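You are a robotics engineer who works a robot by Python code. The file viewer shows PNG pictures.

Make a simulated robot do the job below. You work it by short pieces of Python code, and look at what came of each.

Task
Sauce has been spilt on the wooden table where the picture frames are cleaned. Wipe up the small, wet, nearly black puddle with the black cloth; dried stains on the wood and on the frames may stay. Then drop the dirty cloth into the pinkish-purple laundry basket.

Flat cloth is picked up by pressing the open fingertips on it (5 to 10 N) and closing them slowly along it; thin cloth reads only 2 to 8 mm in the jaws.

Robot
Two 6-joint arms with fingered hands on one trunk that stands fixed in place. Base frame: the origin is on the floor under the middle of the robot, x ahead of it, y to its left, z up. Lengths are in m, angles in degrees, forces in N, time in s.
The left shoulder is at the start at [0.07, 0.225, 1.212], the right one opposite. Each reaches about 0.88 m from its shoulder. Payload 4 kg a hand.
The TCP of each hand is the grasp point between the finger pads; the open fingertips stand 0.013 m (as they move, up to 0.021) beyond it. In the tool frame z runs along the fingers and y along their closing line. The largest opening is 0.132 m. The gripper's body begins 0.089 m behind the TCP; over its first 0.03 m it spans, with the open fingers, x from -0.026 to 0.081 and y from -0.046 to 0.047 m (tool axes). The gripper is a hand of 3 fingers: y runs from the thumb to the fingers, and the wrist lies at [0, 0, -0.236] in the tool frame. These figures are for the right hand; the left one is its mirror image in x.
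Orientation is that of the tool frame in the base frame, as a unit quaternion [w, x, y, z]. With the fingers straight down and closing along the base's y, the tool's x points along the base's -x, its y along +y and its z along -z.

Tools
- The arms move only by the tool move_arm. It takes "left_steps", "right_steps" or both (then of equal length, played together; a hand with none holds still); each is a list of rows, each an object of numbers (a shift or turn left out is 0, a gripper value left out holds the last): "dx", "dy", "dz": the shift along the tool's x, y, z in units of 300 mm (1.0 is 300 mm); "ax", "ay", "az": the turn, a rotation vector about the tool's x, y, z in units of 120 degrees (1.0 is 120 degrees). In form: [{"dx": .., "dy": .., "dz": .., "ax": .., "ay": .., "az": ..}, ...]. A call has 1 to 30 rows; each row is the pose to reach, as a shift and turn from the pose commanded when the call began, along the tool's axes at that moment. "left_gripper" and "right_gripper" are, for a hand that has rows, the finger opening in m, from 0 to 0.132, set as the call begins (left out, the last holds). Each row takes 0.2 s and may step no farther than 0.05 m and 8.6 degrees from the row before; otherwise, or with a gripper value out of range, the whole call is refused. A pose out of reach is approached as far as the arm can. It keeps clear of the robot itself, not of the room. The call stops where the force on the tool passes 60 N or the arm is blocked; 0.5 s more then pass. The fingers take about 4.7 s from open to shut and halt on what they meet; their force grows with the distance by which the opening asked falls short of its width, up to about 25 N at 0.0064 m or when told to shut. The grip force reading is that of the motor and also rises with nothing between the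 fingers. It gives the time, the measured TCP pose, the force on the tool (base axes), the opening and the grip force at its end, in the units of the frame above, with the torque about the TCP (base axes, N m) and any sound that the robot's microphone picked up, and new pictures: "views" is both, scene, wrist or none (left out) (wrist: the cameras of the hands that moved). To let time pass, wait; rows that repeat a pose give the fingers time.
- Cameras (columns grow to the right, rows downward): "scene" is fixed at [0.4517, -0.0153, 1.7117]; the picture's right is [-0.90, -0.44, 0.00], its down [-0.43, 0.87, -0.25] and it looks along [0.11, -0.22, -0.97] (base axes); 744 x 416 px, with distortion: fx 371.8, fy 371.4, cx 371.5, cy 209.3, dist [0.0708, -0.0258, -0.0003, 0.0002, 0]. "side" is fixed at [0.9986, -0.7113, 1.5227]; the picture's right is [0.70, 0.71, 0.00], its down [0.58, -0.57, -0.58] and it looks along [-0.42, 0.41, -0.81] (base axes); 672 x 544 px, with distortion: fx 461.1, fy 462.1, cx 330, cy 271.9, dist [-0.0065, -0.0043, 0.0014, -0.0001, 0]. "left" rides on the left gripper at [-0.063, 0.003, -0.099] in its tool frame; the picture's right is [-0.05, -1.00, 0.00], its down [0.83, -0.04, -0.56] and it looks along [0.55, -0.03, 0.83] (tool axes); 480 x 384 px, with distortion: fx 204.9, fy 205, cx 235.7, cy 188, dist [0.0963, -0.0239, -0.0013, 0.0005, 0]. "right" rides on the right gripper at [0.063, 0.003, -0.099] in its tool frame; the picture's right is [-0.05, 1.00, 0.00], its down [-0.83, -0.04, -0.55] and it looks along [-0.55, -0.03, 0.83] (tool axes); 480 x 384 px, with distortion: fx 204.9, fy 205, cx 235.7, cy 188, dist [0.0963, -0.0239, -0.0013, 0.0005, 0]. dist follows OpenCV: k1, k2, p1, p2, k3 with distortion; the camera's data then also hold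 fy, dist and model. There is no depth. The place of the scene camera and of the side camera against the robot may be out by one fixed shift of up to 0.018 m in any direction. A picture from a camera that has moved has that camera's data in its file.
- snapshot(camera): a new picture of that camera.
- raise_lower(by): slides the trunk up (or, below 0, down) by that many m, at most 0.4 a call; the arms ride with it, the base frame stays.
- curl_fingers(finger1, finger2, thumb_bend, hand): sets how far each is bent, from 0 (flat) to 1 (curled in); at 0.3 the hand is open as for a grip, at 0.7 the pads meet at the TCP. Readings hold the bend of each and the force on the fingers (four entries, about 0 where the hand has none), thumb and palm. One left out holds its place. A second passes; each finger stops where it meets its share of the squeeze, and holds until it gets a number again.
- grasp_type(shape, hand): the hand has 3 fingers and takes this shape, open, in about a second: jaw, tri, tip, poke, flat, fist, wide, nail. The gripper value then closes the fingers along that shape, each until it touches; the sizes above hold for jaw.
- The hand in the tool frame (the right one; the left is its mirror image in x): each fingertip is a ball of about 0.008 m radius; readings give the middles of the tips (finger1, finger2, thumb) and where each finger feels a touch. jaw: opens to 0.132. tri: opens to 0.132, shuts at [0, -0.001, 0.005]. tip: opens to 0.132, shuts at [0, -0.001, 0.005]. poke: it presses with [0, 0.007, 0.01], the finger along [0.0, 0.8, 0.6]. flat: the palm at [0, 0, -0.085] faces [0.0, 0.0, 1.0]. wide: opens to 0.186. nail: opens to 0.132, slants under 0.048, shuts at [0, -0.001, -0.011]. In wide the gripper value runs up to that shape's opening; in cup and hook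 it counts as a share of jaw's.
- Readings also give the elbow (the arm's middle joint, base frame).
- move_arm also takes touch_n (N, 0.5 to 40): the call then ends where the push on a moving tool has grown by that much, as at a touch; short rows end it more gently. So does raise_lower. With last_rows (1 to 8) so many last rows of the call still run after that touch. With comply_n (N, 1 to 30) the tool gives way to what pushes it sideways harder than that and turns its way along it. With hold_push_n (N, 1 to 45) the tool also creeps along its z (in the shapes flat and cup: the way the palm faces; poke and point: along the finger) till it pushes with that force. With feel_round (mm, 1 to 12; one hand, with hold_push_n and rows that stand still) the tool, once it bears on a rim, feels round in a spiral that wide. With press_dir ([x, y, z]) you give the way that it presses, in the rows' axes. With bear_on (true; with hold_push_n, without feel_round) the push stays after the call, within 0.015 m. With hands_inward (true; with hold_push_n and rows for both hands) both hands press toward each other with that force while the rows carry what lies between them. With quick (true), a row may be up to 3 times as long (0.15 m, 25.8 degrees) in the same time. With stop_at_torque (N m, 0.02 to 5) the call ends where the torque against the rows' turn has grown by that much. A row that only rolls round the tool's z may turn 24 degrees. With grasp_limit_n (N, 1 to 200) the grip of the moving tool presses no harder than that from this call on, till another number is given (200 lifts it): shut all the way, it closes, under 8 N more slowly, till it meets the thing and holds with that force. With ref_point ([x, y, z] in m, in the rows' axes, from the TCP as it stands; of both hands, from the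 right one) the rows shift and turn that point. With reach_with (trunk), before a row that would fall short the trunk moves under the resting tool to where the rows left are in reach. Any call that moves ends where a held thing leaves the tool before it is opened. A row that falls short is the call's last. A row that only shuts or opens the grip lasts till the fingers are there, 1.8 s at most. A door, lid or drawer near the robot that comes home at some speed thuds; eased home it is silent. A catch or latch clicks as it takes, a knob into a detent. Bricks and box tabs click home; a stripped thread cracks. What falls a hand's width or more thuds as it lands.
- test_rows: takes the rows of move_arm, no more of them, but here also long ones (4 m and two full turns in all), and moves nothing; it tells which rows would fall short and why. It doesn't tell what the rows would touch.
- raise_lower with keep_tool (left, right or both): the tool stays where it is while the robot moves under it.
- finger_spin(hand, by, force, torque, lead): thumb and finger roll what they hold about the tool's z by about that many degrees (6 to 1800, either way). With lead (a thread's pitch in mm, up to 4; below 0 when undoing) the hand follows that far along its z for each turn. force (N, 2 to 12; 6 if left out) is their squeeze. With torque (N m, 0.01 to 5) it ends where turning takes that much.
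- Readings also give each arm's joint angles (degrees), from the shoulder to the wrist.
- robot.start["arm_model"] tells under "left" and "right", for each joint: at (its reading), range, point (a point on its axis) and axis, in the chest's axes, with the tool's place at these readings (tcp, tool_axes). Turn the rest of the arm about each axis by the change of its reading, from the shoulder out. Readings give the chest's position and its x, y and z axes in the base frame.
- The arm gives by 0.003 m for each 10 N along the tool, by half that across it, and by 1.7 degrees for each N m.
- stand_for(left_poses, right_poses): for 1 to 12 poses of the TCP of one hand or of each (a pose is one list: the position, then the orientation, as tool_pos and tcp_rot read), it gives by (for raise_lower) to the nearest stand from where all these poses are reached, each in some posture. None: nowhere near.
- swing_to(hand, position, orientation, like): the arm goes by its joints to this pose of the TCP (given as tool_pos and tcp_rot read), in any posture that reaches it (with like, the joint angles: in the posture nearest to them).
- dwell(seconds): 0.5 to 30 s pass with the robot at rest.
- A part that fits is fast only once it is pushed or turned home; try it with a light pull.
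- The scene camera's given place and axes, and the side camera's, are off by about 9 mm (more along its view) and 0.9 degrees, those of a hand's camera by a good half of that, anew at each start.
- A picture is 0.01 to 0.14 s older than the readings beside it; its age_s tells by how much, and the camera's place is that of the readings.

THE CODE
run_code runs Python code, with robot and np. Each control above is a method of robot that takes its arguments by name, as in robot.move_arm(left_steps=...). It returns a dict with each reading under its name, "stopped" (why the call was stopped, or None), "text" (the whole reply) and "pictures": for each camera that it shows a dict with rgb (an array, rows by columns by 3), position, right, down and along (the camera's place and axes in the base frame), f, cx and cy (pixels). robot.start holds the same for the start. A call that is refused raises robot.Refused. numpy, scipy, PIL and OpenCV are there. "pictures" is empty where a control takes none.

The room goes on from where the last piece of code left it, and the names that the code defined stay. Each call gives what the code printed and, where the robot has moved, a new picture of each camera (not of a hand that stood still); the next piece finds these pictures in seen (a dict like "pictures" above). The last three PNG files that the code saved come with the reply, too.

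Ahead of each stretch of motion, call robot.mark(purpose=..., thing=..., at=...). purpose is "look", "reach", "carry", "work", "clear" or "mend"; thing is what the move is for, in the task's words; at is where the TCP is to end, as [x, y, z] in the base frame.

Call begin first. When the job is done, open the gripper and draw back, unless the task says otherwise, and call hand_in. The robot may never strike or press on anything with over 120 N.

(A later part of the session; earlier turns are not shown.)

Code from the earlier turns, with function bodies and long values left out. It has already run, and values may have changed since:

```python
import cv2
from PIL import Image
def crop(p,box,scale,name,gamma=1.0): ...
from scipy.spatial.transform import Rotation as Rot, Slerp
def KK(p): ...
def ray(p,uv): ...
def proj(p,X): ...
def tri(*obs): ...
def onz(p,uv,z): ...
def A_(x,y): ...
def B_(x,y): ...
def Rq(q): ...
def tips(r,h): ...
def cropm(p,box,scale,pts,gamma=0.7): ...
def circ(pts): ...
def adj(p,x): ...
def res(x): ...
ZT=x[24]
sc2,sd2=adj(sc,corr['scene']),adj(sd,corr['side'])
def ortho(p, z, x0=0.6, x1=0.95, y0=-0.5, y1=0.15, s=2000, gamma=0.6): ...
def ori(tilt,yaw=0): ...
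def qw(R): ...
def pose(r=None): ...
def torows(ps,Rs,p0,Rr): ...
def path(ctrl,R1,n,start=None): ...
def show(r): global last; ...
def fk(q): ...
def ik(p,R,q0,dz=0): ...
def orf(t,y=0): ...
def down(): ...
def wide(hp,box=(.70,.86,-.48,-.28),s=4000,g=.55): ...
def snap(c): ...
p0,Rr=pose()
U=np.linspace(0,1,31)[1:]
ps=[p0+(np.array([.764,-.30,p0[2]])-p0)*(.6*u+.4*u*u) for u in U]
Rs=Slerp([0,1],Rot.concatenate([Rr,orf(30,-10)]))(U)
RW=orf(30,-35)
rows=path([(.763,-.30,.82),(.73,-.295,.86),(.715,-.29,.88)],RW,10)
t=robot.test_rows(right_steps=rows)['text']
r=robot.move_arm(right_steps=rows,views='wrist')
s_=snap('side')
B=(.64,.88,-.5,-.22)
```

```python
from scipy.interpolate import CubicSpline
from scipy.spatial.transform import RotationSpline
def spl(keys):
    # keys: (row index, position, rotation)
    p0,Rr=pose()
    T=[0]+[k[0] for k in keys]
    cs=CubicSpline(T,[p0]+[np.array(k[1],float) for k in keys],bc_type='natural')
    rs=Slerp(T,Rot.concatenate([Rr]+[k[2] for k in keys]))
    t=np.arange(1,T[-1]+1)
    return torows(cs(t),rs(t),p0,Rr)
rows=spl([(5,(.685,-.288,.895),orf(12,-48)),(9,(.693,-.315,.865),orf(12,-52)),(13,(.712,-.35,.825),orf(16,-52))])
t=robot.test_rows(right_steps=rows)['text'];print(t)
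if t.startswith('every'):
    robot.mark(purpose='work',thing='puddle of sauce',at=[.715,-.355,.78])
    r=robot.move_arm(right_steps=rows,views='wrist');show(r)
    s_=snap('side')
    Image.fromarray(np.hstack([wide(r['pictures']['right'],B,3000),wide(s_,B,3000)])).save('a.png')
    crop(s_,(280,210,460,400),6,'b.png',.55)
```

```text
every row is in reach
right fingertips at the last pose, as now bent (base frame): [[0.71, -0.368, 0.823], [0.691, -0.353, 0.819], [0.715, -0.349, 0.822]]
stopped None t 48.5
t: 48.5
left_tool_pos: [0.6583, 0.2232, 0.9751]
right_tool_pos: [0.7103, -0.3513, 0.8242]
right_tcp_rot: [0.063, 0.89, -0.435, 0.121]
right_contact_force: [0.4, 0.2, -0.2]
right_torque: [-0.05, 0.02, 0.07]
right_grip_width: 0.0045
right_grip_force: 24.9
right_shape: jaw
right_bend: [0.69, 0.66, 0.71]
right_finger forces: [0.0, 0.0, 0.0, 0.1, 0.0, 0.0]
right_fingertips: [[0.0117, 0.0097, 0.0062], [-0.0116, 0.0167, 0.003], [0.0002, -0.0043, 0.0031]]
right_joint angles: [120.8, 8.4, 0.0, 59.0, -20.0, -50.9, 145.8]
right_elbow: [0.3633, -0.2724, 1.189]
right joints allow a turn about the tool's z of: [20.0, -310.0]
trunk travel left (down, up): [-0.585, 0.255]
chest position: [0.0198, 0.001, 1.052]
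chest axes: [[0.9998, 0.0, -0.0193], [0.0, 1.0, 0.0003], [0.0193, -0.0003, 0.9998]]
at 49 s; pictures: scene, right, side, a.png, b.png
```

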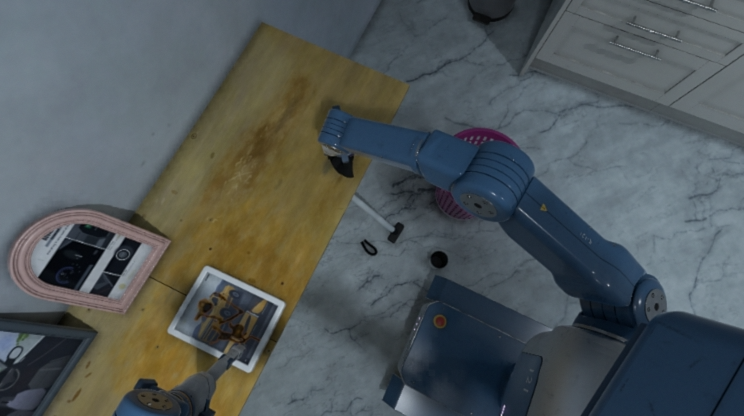

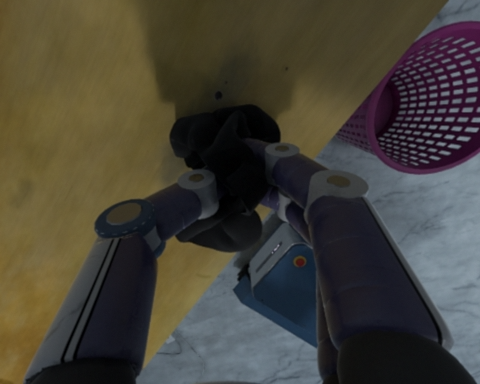

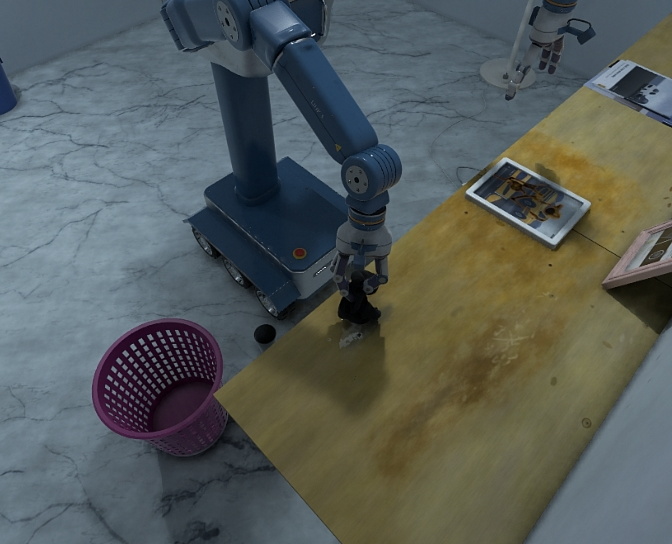

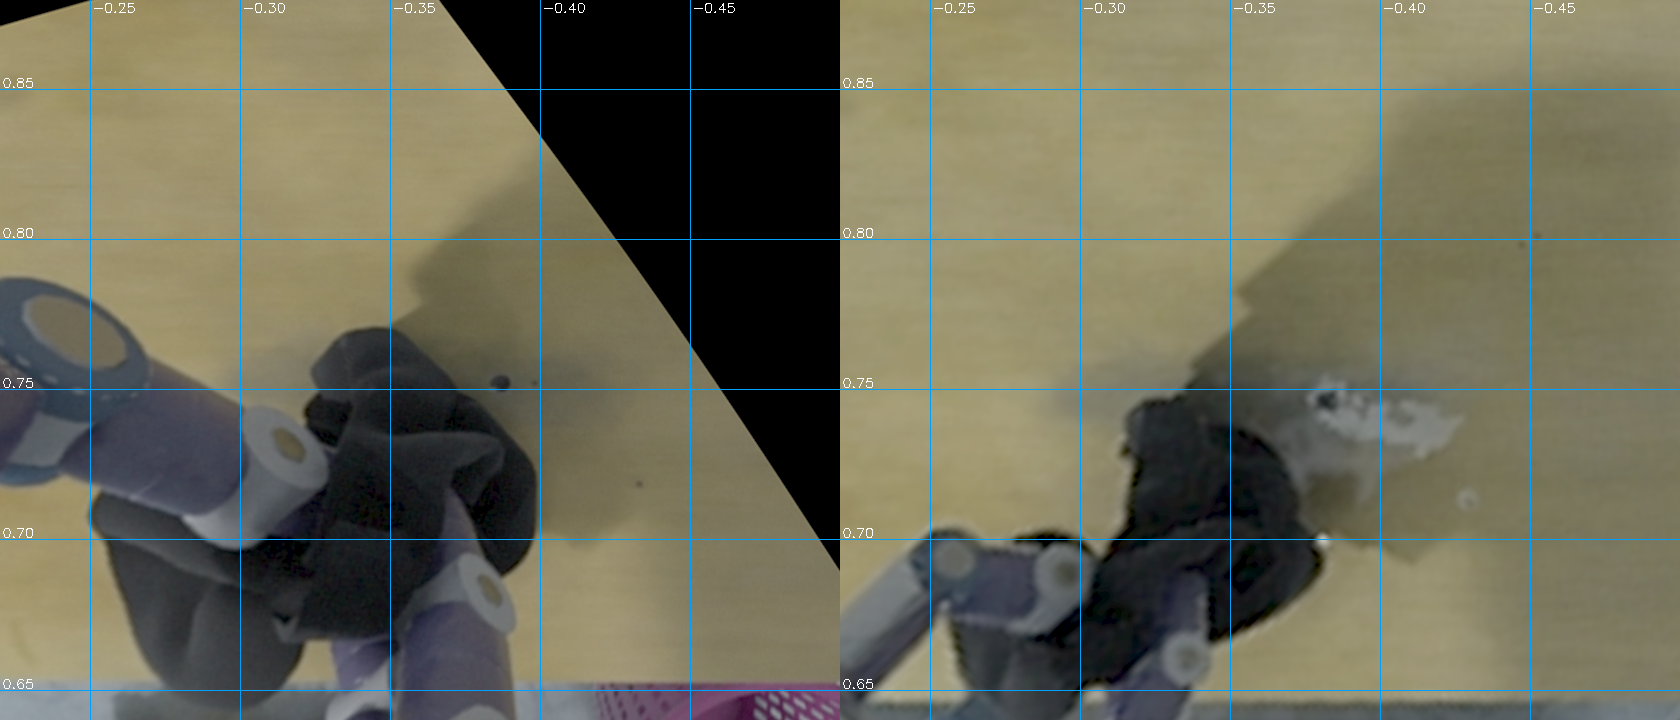

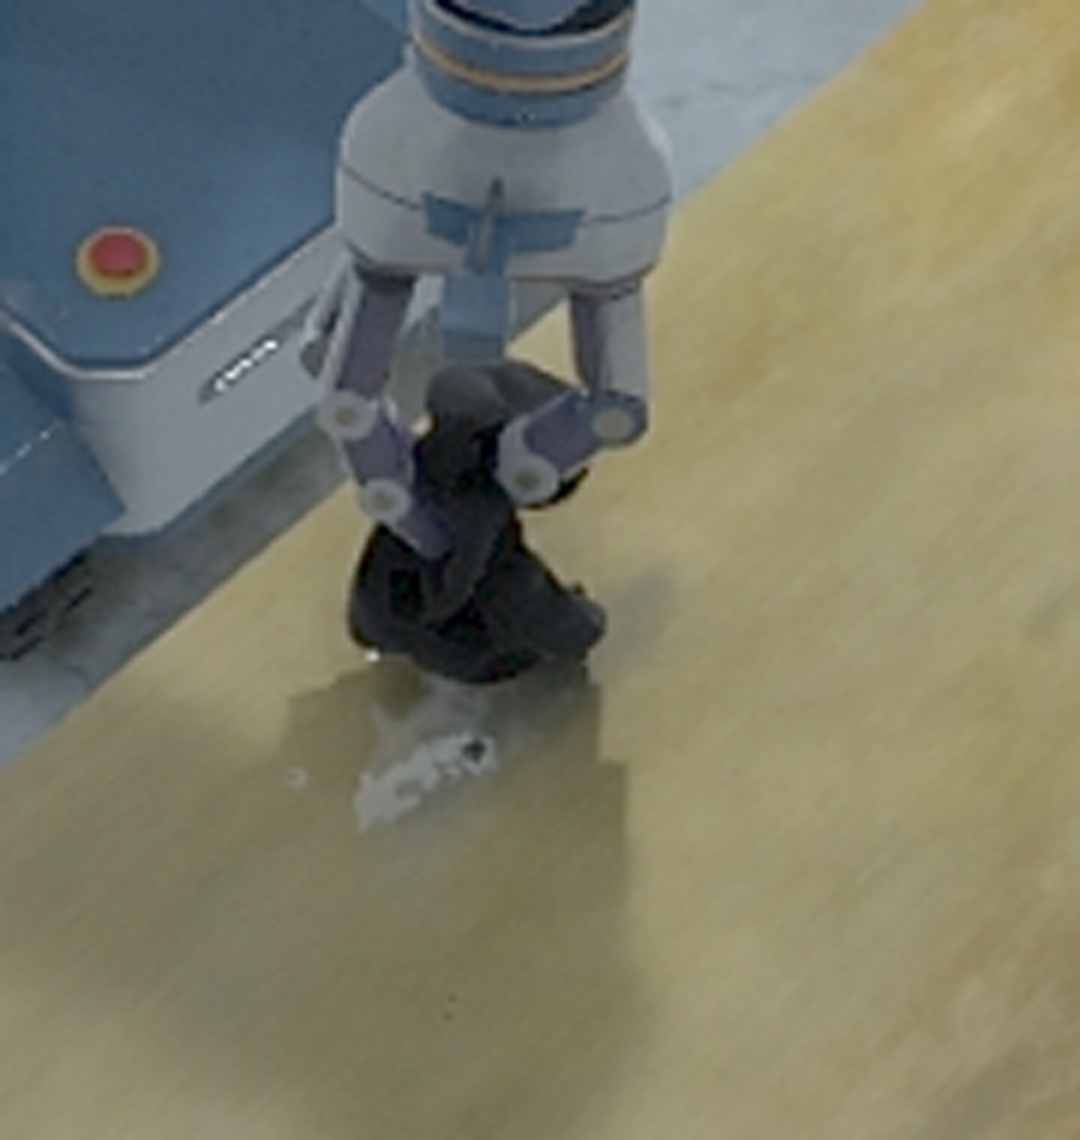

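```python
robot.mark(purpose='work',thing='puddle of sauce',at=[.71,-.36,.778])
p0,Rr=pose()
ps=[p0+(np.array([.71,-.362,.764])-p0)*u for u in np.linspace(0,1,14)[1:]]
r=robot.move_arm(right_steps=torows(ps,[orf(16,-52)]*len(ps),p0,Rr),touch_n=2.5,views='wrist');last=r;print(r['stopped'],r['right_tool_pos'],r['right_contact_force'])
s_=snap('side')
Image.fromarray(np.hstack([wide(r['pictures']['right'],B,3000),wide(s_,B,3000)])).save('a.png')
crop(s_,(280,210,460,400),6,'b.png',.55)
z=pose()[0][2]
rows=spl([(9,(.728,-.40,z),orf(18,-50)),(18,(.745,-.44,z),orf(24,-42)),(30,(.80,-.458,z),orf(34,-25))])
print(robot.test_rows(right_steps=rows)['text'])
```

```text
stopped in row 12 (right hand): the force on the tool changed by as much as was asked; the commanded pose now lies on the row's line, as far along as the tool got [0.7113, -0.3589, 0.7798] [0.4, -0.3, 1.5]
every row is in reach
right fingertips at the last pose, as now bent (base frame): [[0.807, -0.472, 0.781], [0.785, -0.47, 0.77], [0.803, -0.455, 0.777]]
at 53 s; pictures: scene, right, side, a.png, b.png
```

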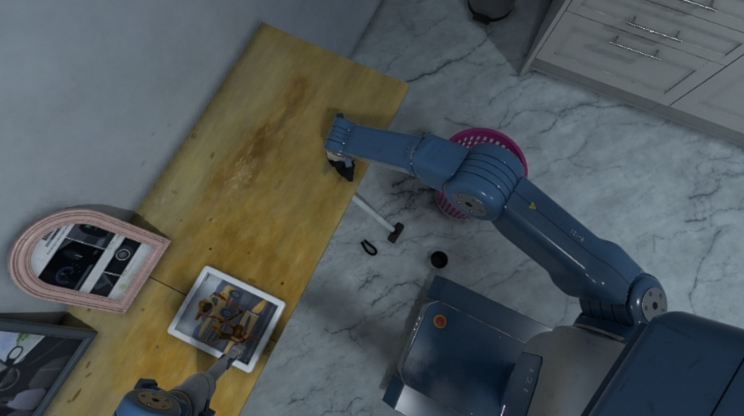

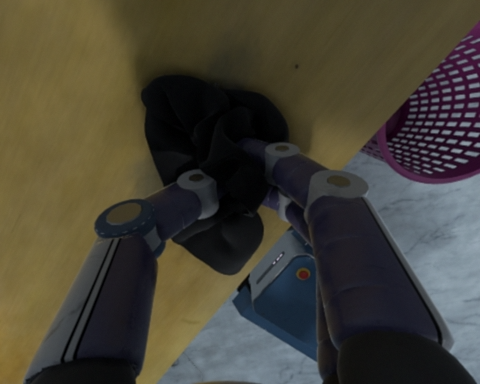

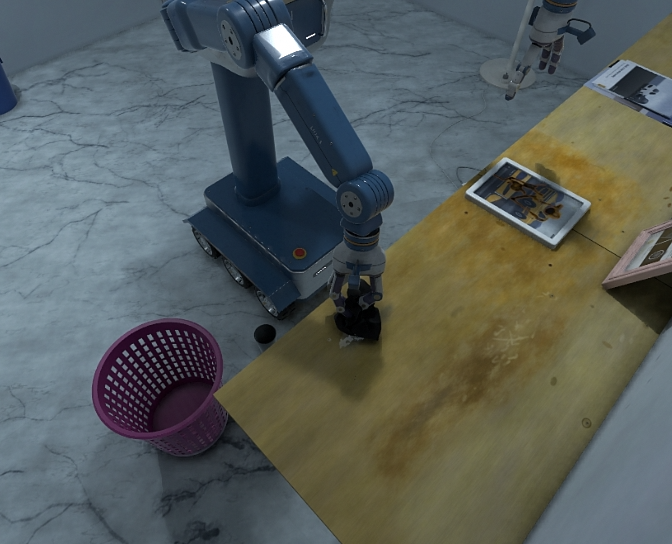

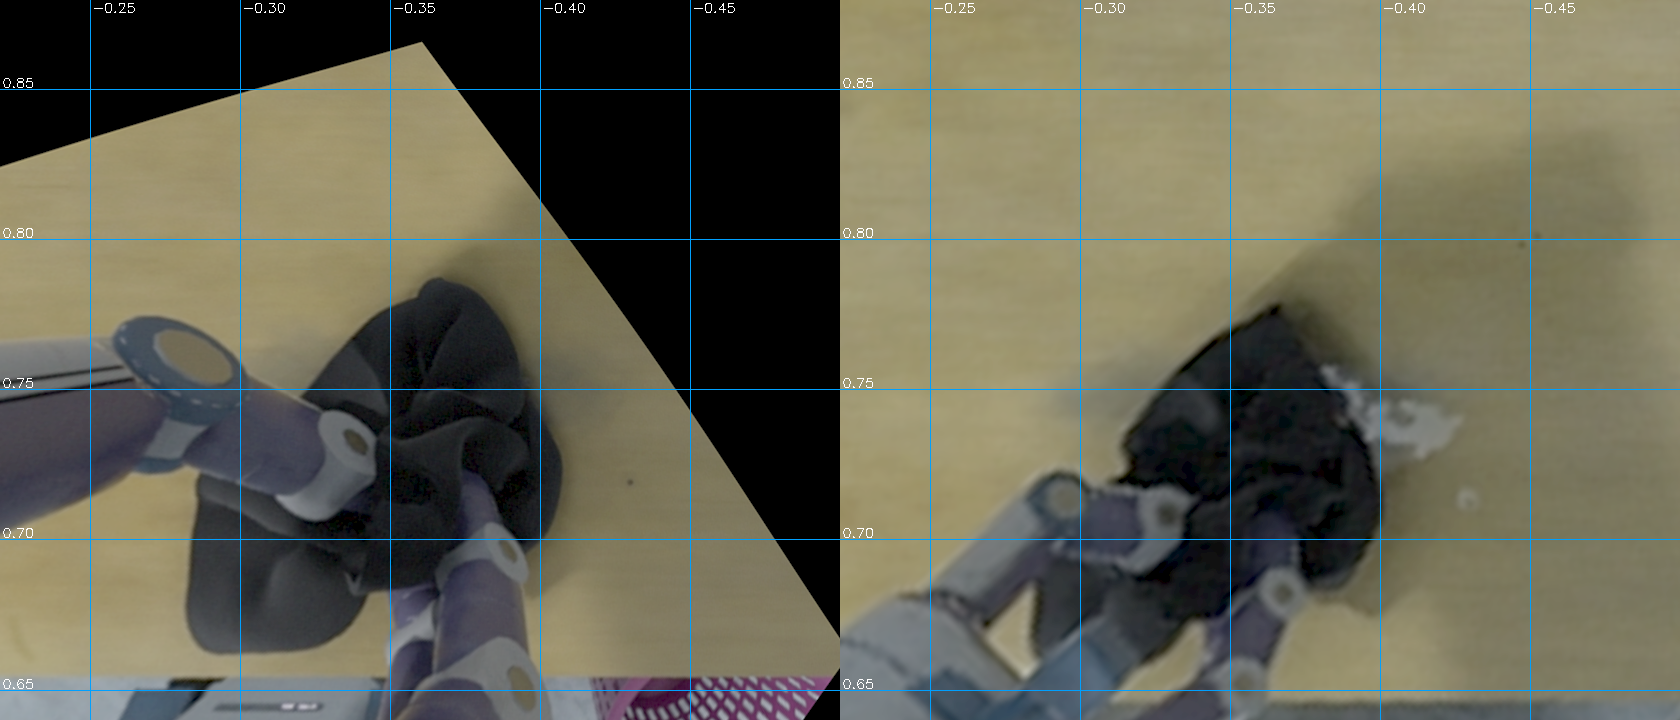

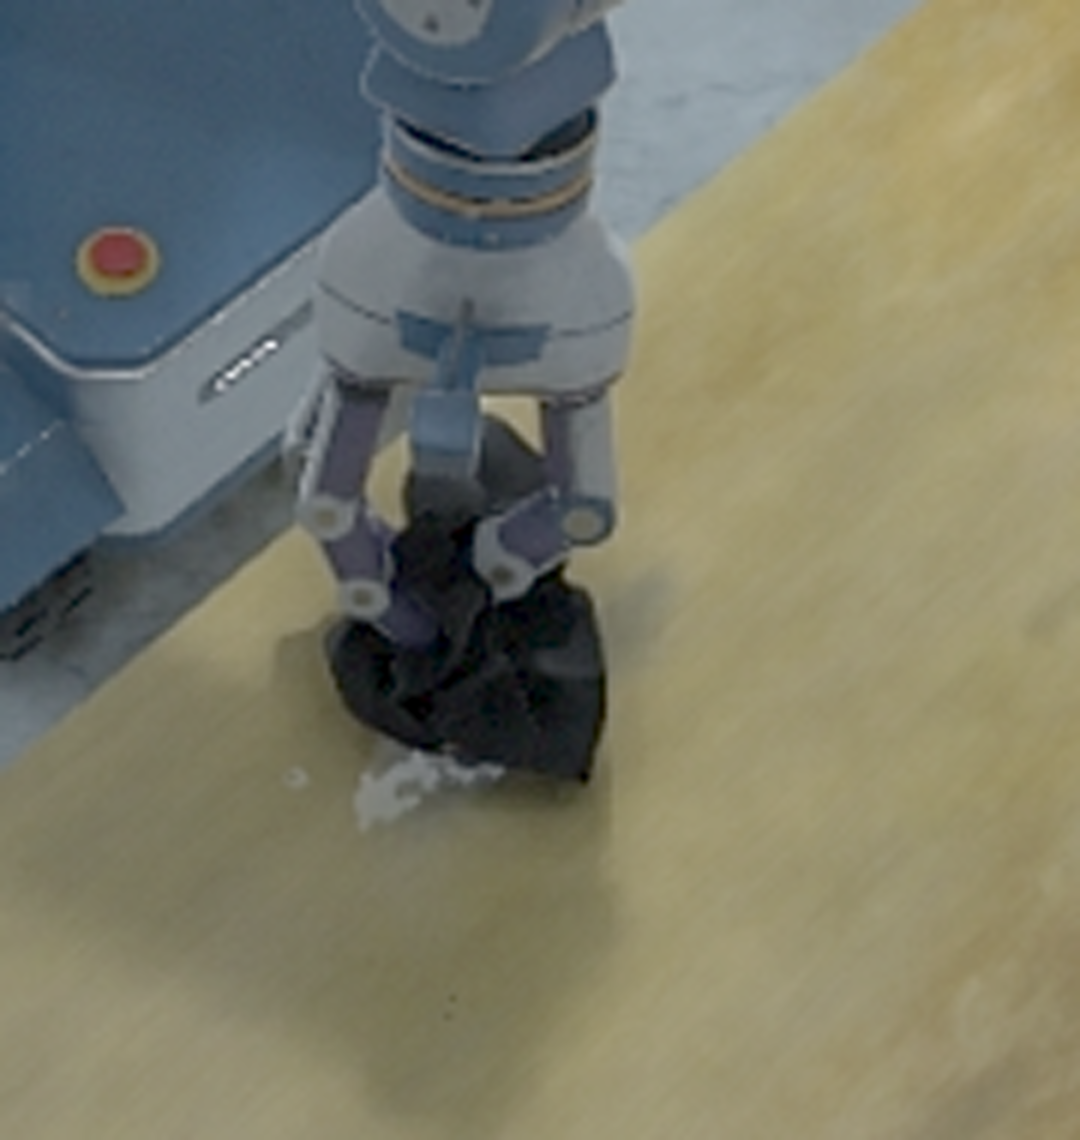

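```python
rows=spl([(8,(.724,-.40,z),orf(18,-50)),(15,(.732,-.442,z),orf(21,-46)),(24,(.79,-.455,z),orf(31,-32))])
t=robot.test_rows(right_steps=rows)['text'];print(t)
if t.startswith('every'):
    robot.mark(purpose='work',thing='puddle of sauce',at=[.79,-.455,.778])
    r=robot.move_arm(right_steps=rows,hold_push_n=4,press_dir=down(),views='wrist');show(r)
    s_=snap('side')
    Image.fromarray(np.hstack([wide(r['pictures']['right'],B,3000),wide(s_,B,3000)])).save('a.png')
    crop(s_,(280,210,460,400),6,'b.png',.55)
```

```text
every row is in reach
right fingertips at the last pose, as now bent (base frame): [[0.796, -0.47, 0.78], [0.773, -0.465, 0.77], [0.793, -0.452, 0.777]]
stopped None t 60.4
t: 60.4
left_tool_pos: [0.6579, 0.2235, 0.9754]
right_tool_pos: [0.7881, -0.4554, 0.7802]
right_tcp_rot: [0.071, 0.928, -0.266, 0.252]
right_contact_force: [0.1, -0.1, 2.5]
right_torque: [-0.01, 0.03, -0.01]
right_grip_width: 0.0042
right_grip_force: 25.1
right_shape: jaw
right_bend: [0.68, 0.67, 0.71]
right_finger forces: [0.0, 0.0, 0.0, 0.0, 0.0, 0.0]
right_fingertips: [[0.012, 0.0092, 0.006], [-0.0113, 0.0151, 0.0019], [0.0002, -0.0043, 0.0031]]
right_joint angles: [104.5, 16.5, 0.0, 38.5, -18.9, -36.2, 117.5]
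right_elbow: [0.3778, -0.3139, 1.1001]
right joints allow a turn about the tool's z of: [50.0, -280.0]
trunk travel left (down, up): [-0.585, 0.255]
chest position: [0.0194, 0.0013, 1.052]
chest axes: [[0.9998, 0.0, -0.0188], [0.0, 1.0, -0.0001], [0.0188, 0.0001, 0.9998]]
at 61 s; pictures: scene, right, side, a.png, b.png
```

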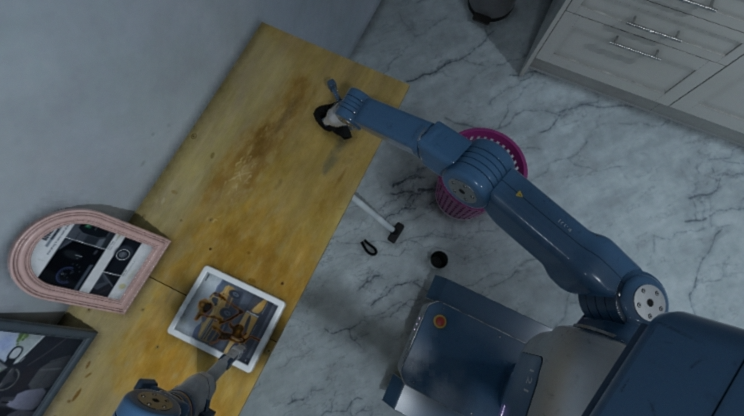

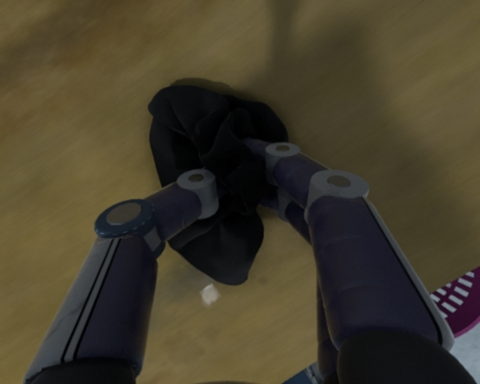

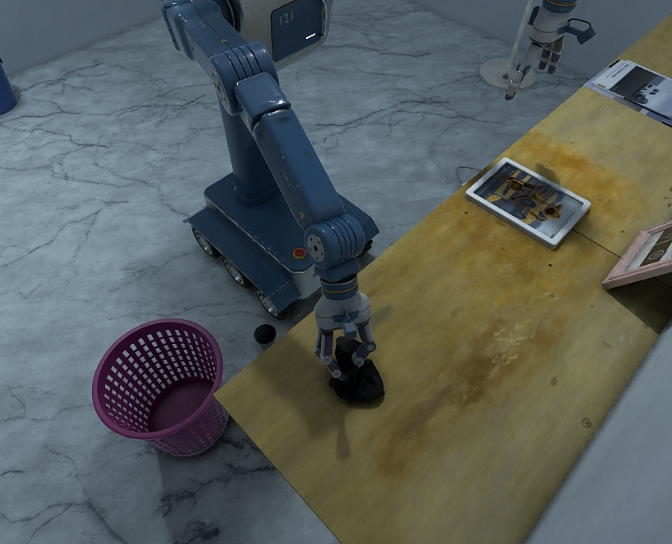

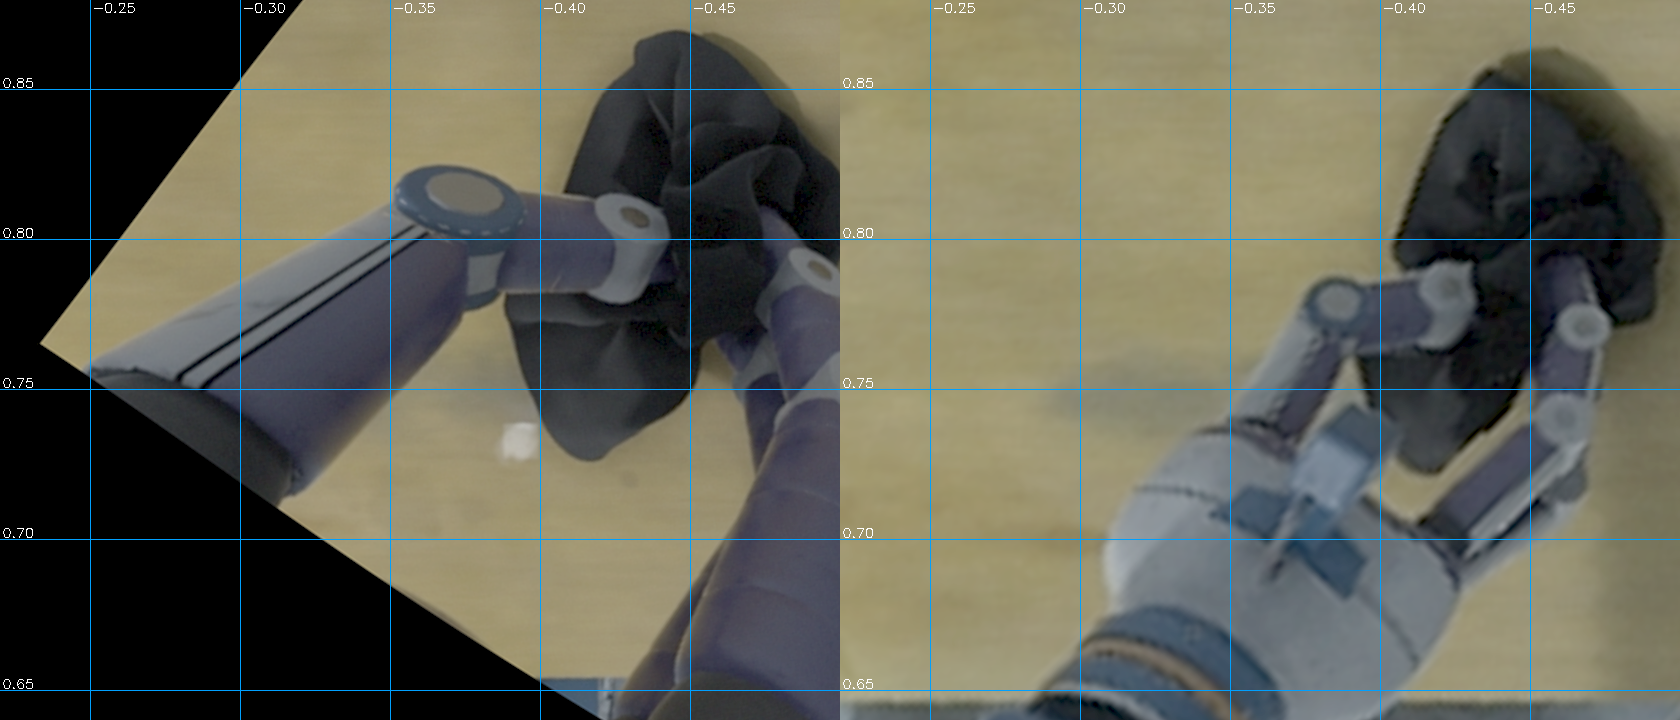

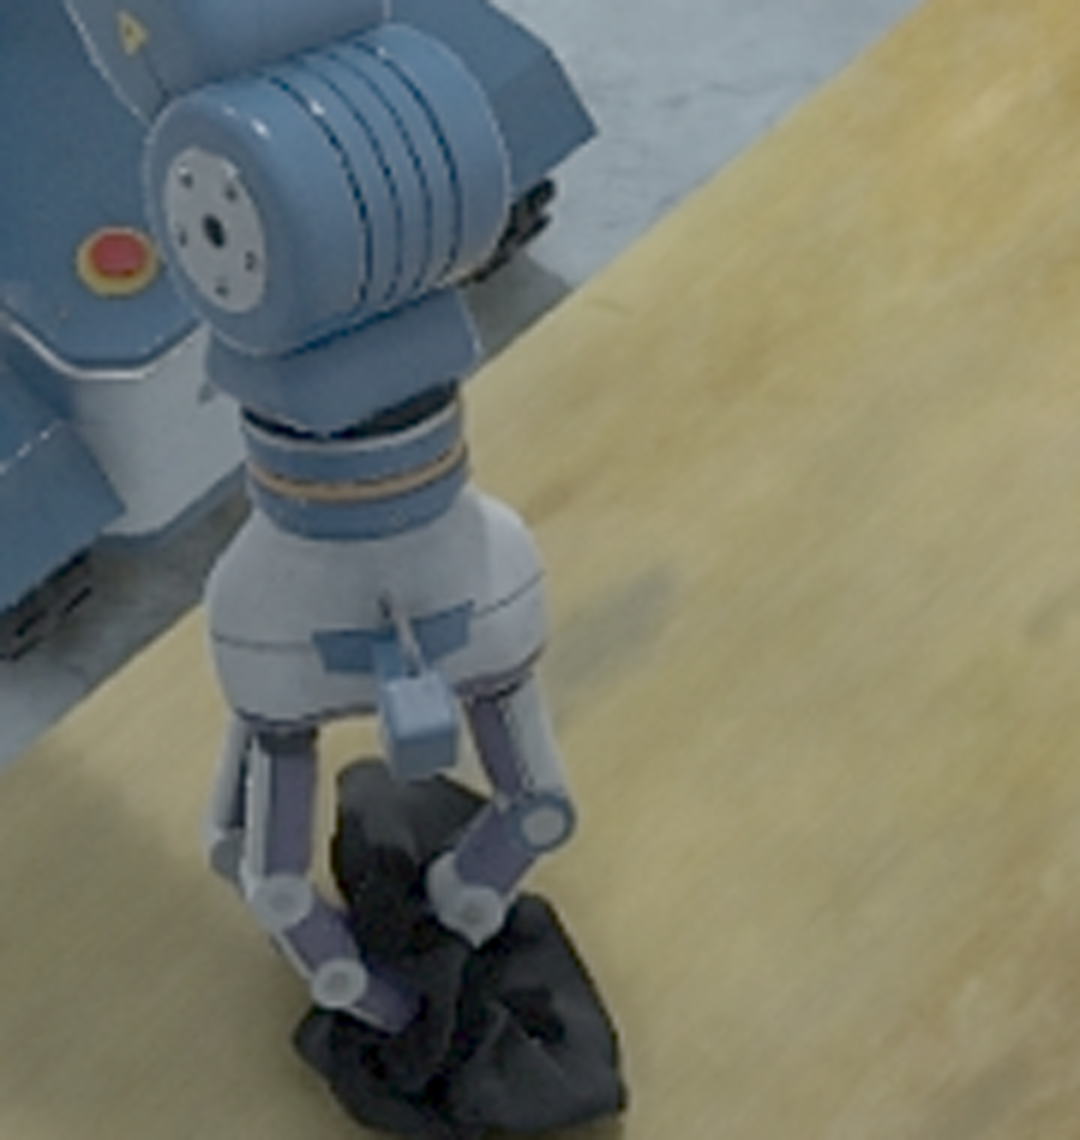

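```python
z=pose()[0][2]
rows=spl([(7,(.775,-.405,z),orf(29,-32)),(14,(.76,-.345,z),orf(27,-32)),(21,(.742,-.285,z),orf(24,-32))])
t=robot.test_rows(right_steps=rows)['text'];print(t)
if t.startswith('every'):
    robot.mark(purpose='work',thing='puddle of sauce',at=[.742,-.285,.779])
    r=robot.move_arm(right_steps=rows,hold_push_n=4,press_dir=down(),views='wrist');show(r)
    s_=snap('side')
    B=(.63,.90,-.54,-.22)
    Image.fromarray(np.hstack([wide(r['pictures']['right'],B,2600),wide(s_,B,2600)])).save('a.png')
    crop(s_,(280,230,460,420),6,'b.png',.7)
```

```text
every row is in reach
right fingertips at the last pose, as now bent (base frame): [[0.749, -0.3, 0.777], [0.726, -0.292, 0.771], [0.747, -0.281, 0.775]]
stopped None t 65.5
t: 65.5
left_tool_pos: [0.6579, 0.2235, 0.9753]
right_tool_pos: [0.7421, -0.2839, 0.7773]
right_tcp_rot: [0.056, 0.939, -0.27, 0.208]
right_contact_force: [0.7, -0.6, 3.2]
right_torque: [-0.04, -0.01, -0.03]
right_grip_width: 0.0042
right_grip_force: 25.5
right_shape: jaw
right_bend: [0.68, 0.67, 0.71]
right_finger forces: [0.1, 0.0, 0.0, 0.0, 0.0, 0.0]
right_fingertips: [[0.012, 0.0092, 0.006], [-0.0113, 0.0151, 0.0019], [0.0002, -0.0043, 0.0031]]
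right_joint angles: [117.5, 1.0, 0.0, 65.2, -24.5, -31.8, 139.9]
right_elbow: [0.3696, -0.2314, 1.1744]
right joints allow a turn about the tool's z of: [30.0, -310.0]
trunk travel left (down, up): [-0.585, 0.255]
chest position: [0.0194, 0.0012, 1.052]
chest axes: [[0.9998, 0.0, -0.0188], [0.0, 1.0, 0.0], [0.0188, 0.0, 0.9998]]
at 65 s; pictures: scene, right, side, a.png, b.png
```

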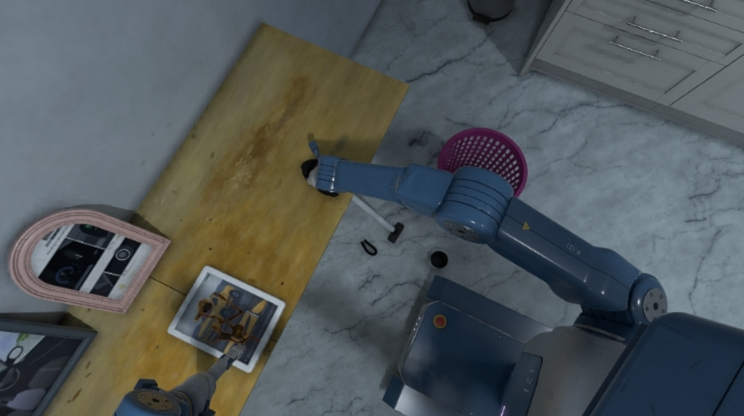

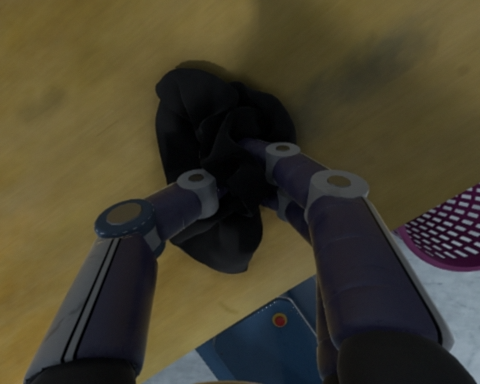

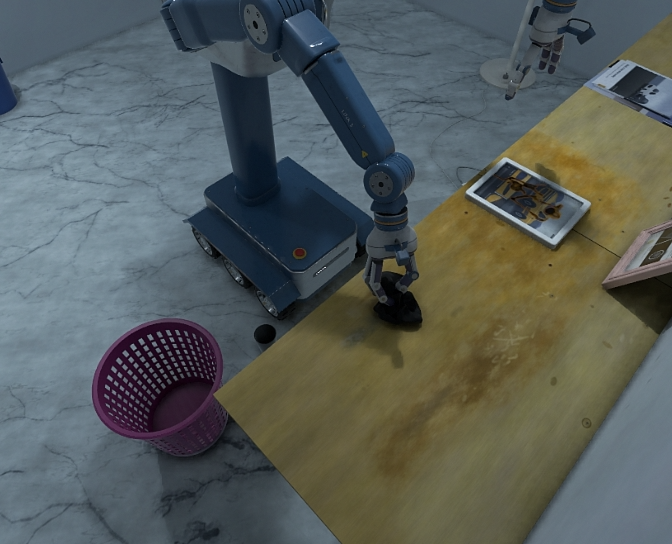

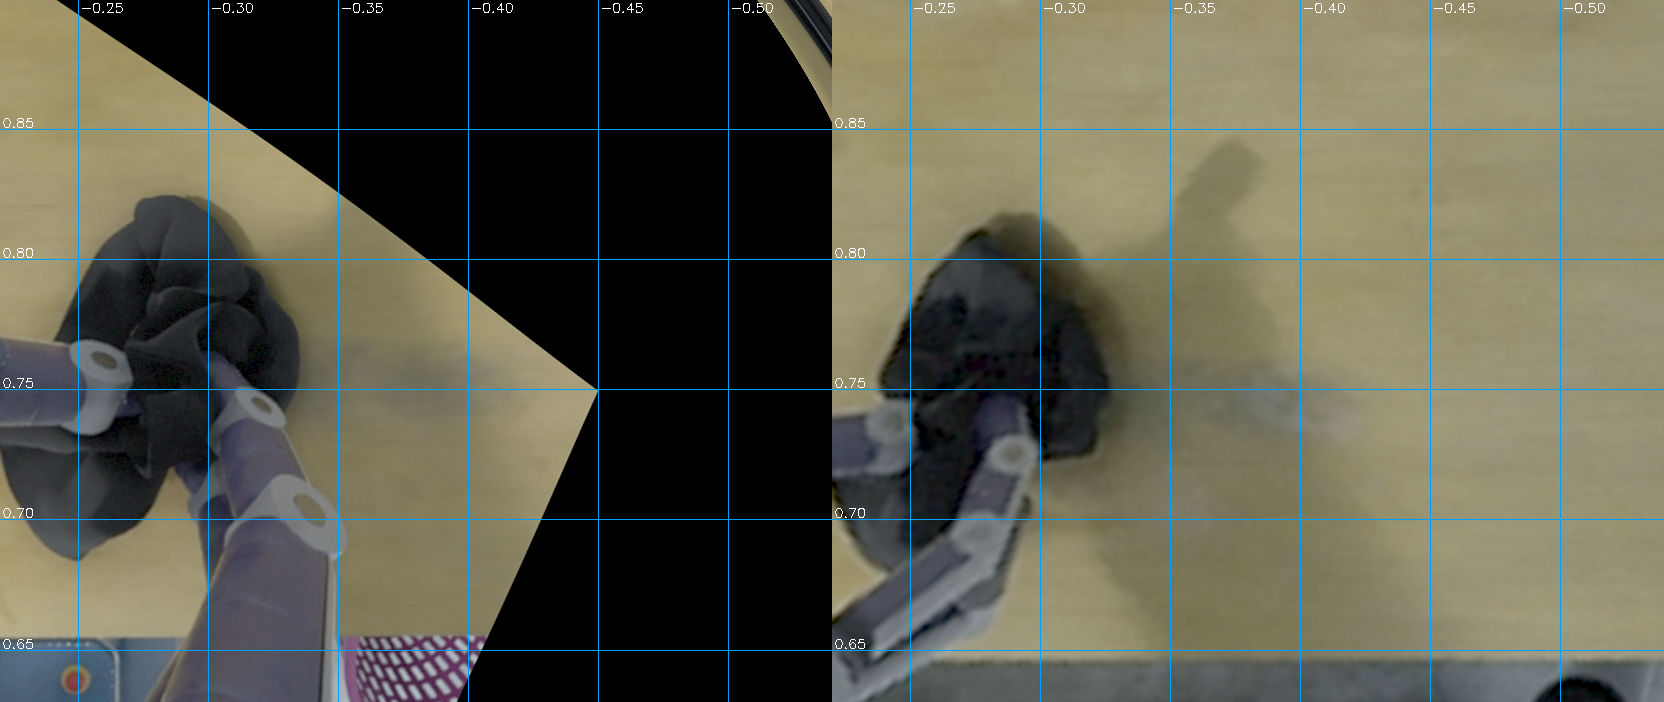

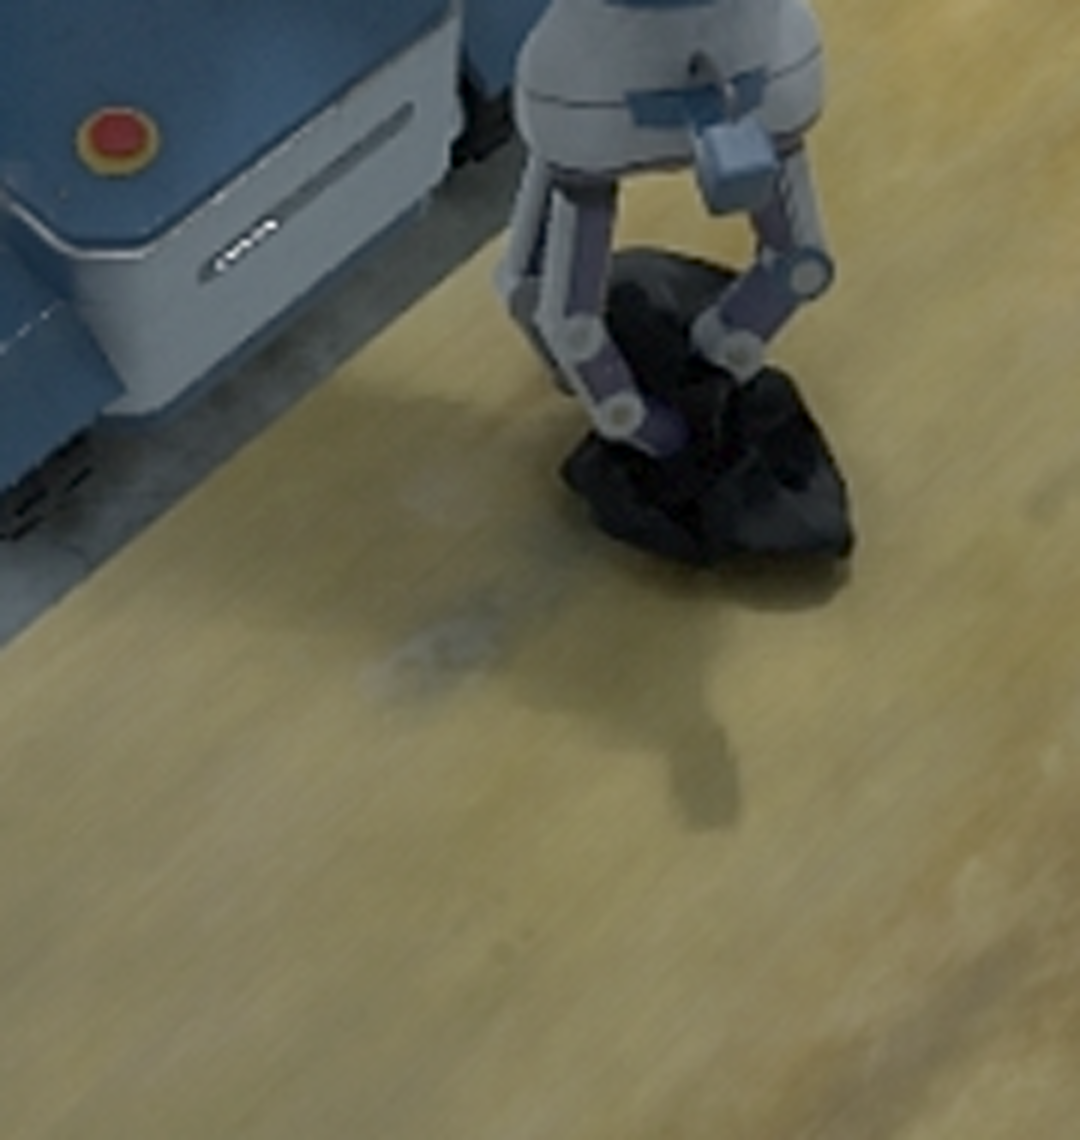

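```python
k1=[(4,(.737,-.30,.865),orf(22,-32)),(8,(.70,-.40,.925),orf(19,-35)),(13,(.60,-.57,.92),orf(15,-42))]
k2=[(18,(.465,-.68,.80),orf(9,-50)),(23,(.36,-.70,.66),orf(4,-55)),(29,(.318,-.686,.515),orf(2,-58))]
t=robot.test_rows(right_steps=spl(k1+k2))['text'];print(t)
if t.startswith('every'):
    robot.mark(purpose='carry',thing='dirty black cloth',at=[.318,-.686,.515])
    r=robot.move_arm(right_steps=spl(k1));show(r)
    s_=snap('side');c_=snap('scene')
    B=(.63,.90,-.54,-.02)
    Image.fromarray(np.vstack([wide(c_,B,2200),wide(s_,B,2200)])).save('a.png')
```

```text
every row is in reach
right fingertips at the last pose, as now bent (base frame): [[0.316, -0.703, 0.509], [0.299, -0.685, 0.512], [0.323, -0.685, 0.511]]
stopped None t 68.8
t: 68.8
left_tool_pos: [0.6586, 0.2239, 0.9746]
right_tool_pos: [0.6001, -0.5712, 0.9183]
right_tcp_rot: [0.049, 0.926, -0.355, 0.118]
right_contact_force: [-0.6, -0.3, 0.0]
right_torque: [-0.02, -0.01, -0.01]
right_grip_width: 0.0043
right_grip_force: 25.2
right_shape: jaw
right_bend: [0.69, 0.66, 0.71]
right_finger forces: [0.0, 0.1, 0.0, 0.0, 0.0, 0.1]
right_fingertips: [[0.012, 0.0092, 0.006], [-0.012, 0.0148, 0.0031], [0.0002, -0.0043, 0.0031]]
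right_joint angles: [143.7, 40.3, 0.0, 67.6, -41.2, -58.1, 120.4]
right_elbow: [0.2419, -0.432, 1.2324]
right joints allow a turn about the tool's z of: [50.0, -290.0]
trunk travel left (down, up): [-0.585, 0.255]
chest position: [0.0201, 0.0017, 1.052]
chest axes: [[0.9998, 0.0, -0.0196], [0.0, 1.0, -0.0004], [0.0196, 0.0005, 0.9998]]
at 69 s; pictures: scene, right, side, a.png
```

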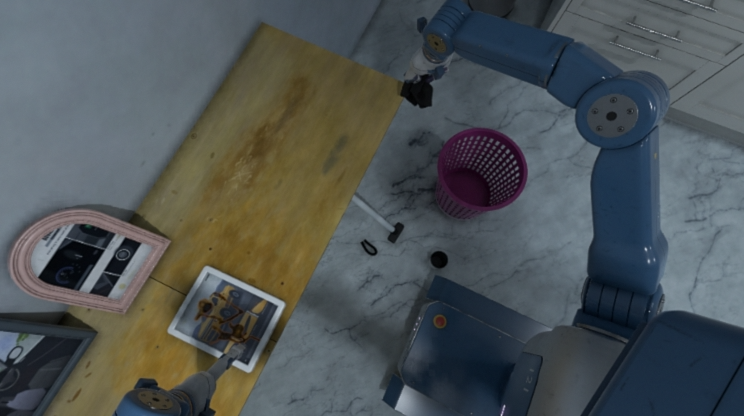

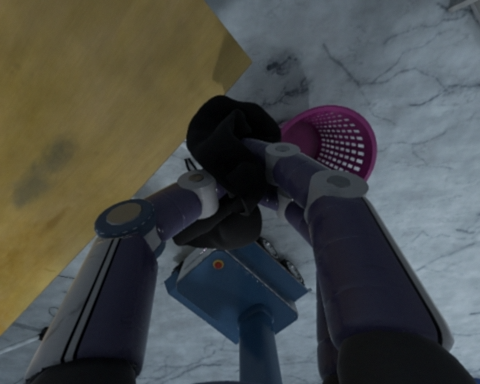

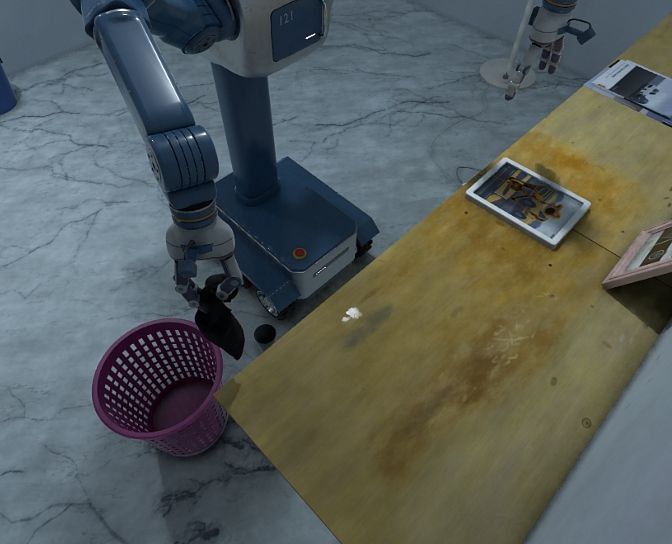

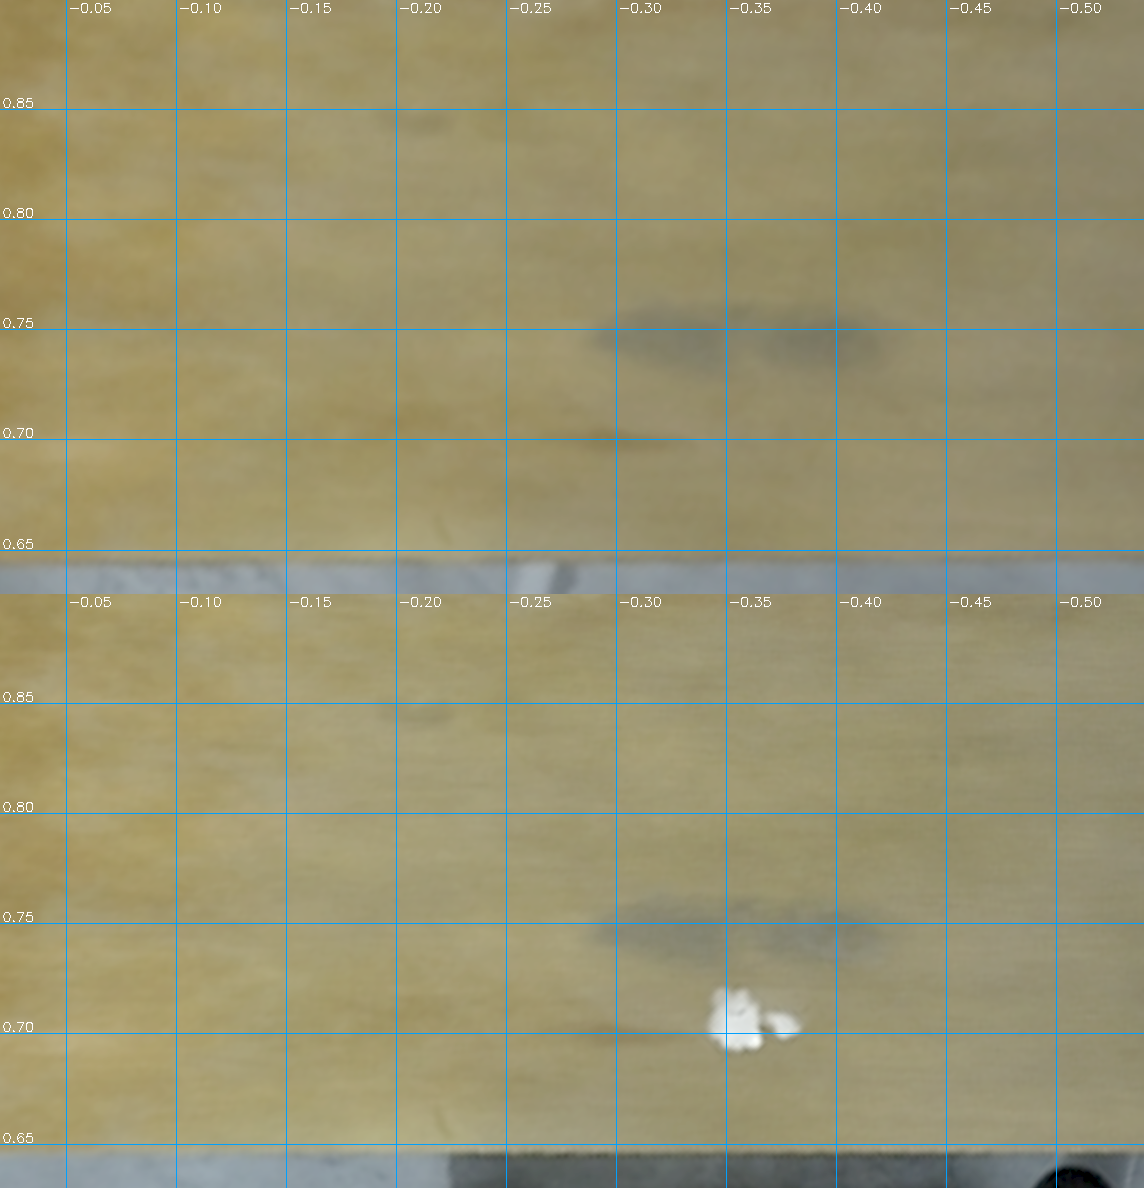

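```python
def avg(c,n=6):
    L=[snap(c) for _ in range(n)];p=dict(L[0]);p['rgbf']=np.mean([l['rgb'].astype(float) for l in L],0);return p,L
out=[]
for c,p0_ in(('scene',sc2),('side',sd2)):
    p,L=avg(c)
    if c=='side':print([int(l['rgb'][306:322,340:364].mean(2).max()) for l in L])
    ra=cv2.GaussianBlur(p['rgbf'],(0,0),.7)/np.maximum(cv2.GaussianBlur(p0_['rgb'].astype(float),(0,0),.7),1)
    u,v=proj(p,[.9,-.3,ZT])[0].astype(int);ra/=np.median(ra[v-10:v+10,u-10:u+10],axis=(0,1))
    p['rgb']=np.clip(128+(ra-1)*600,0,255).astype(np.uint8)
    out.append(wide(p,B,2200,1.0))
Image.fromarray(np.vstack(out)).save('a.png')
Image.fromarray(wide(snap('right'),(.63,.85,-.54,-.28),3500)).save('b.png')
```

```text
[207, 207, 207, 206, 208, 207]
at 72 s; pictures: a.png, b.png
```

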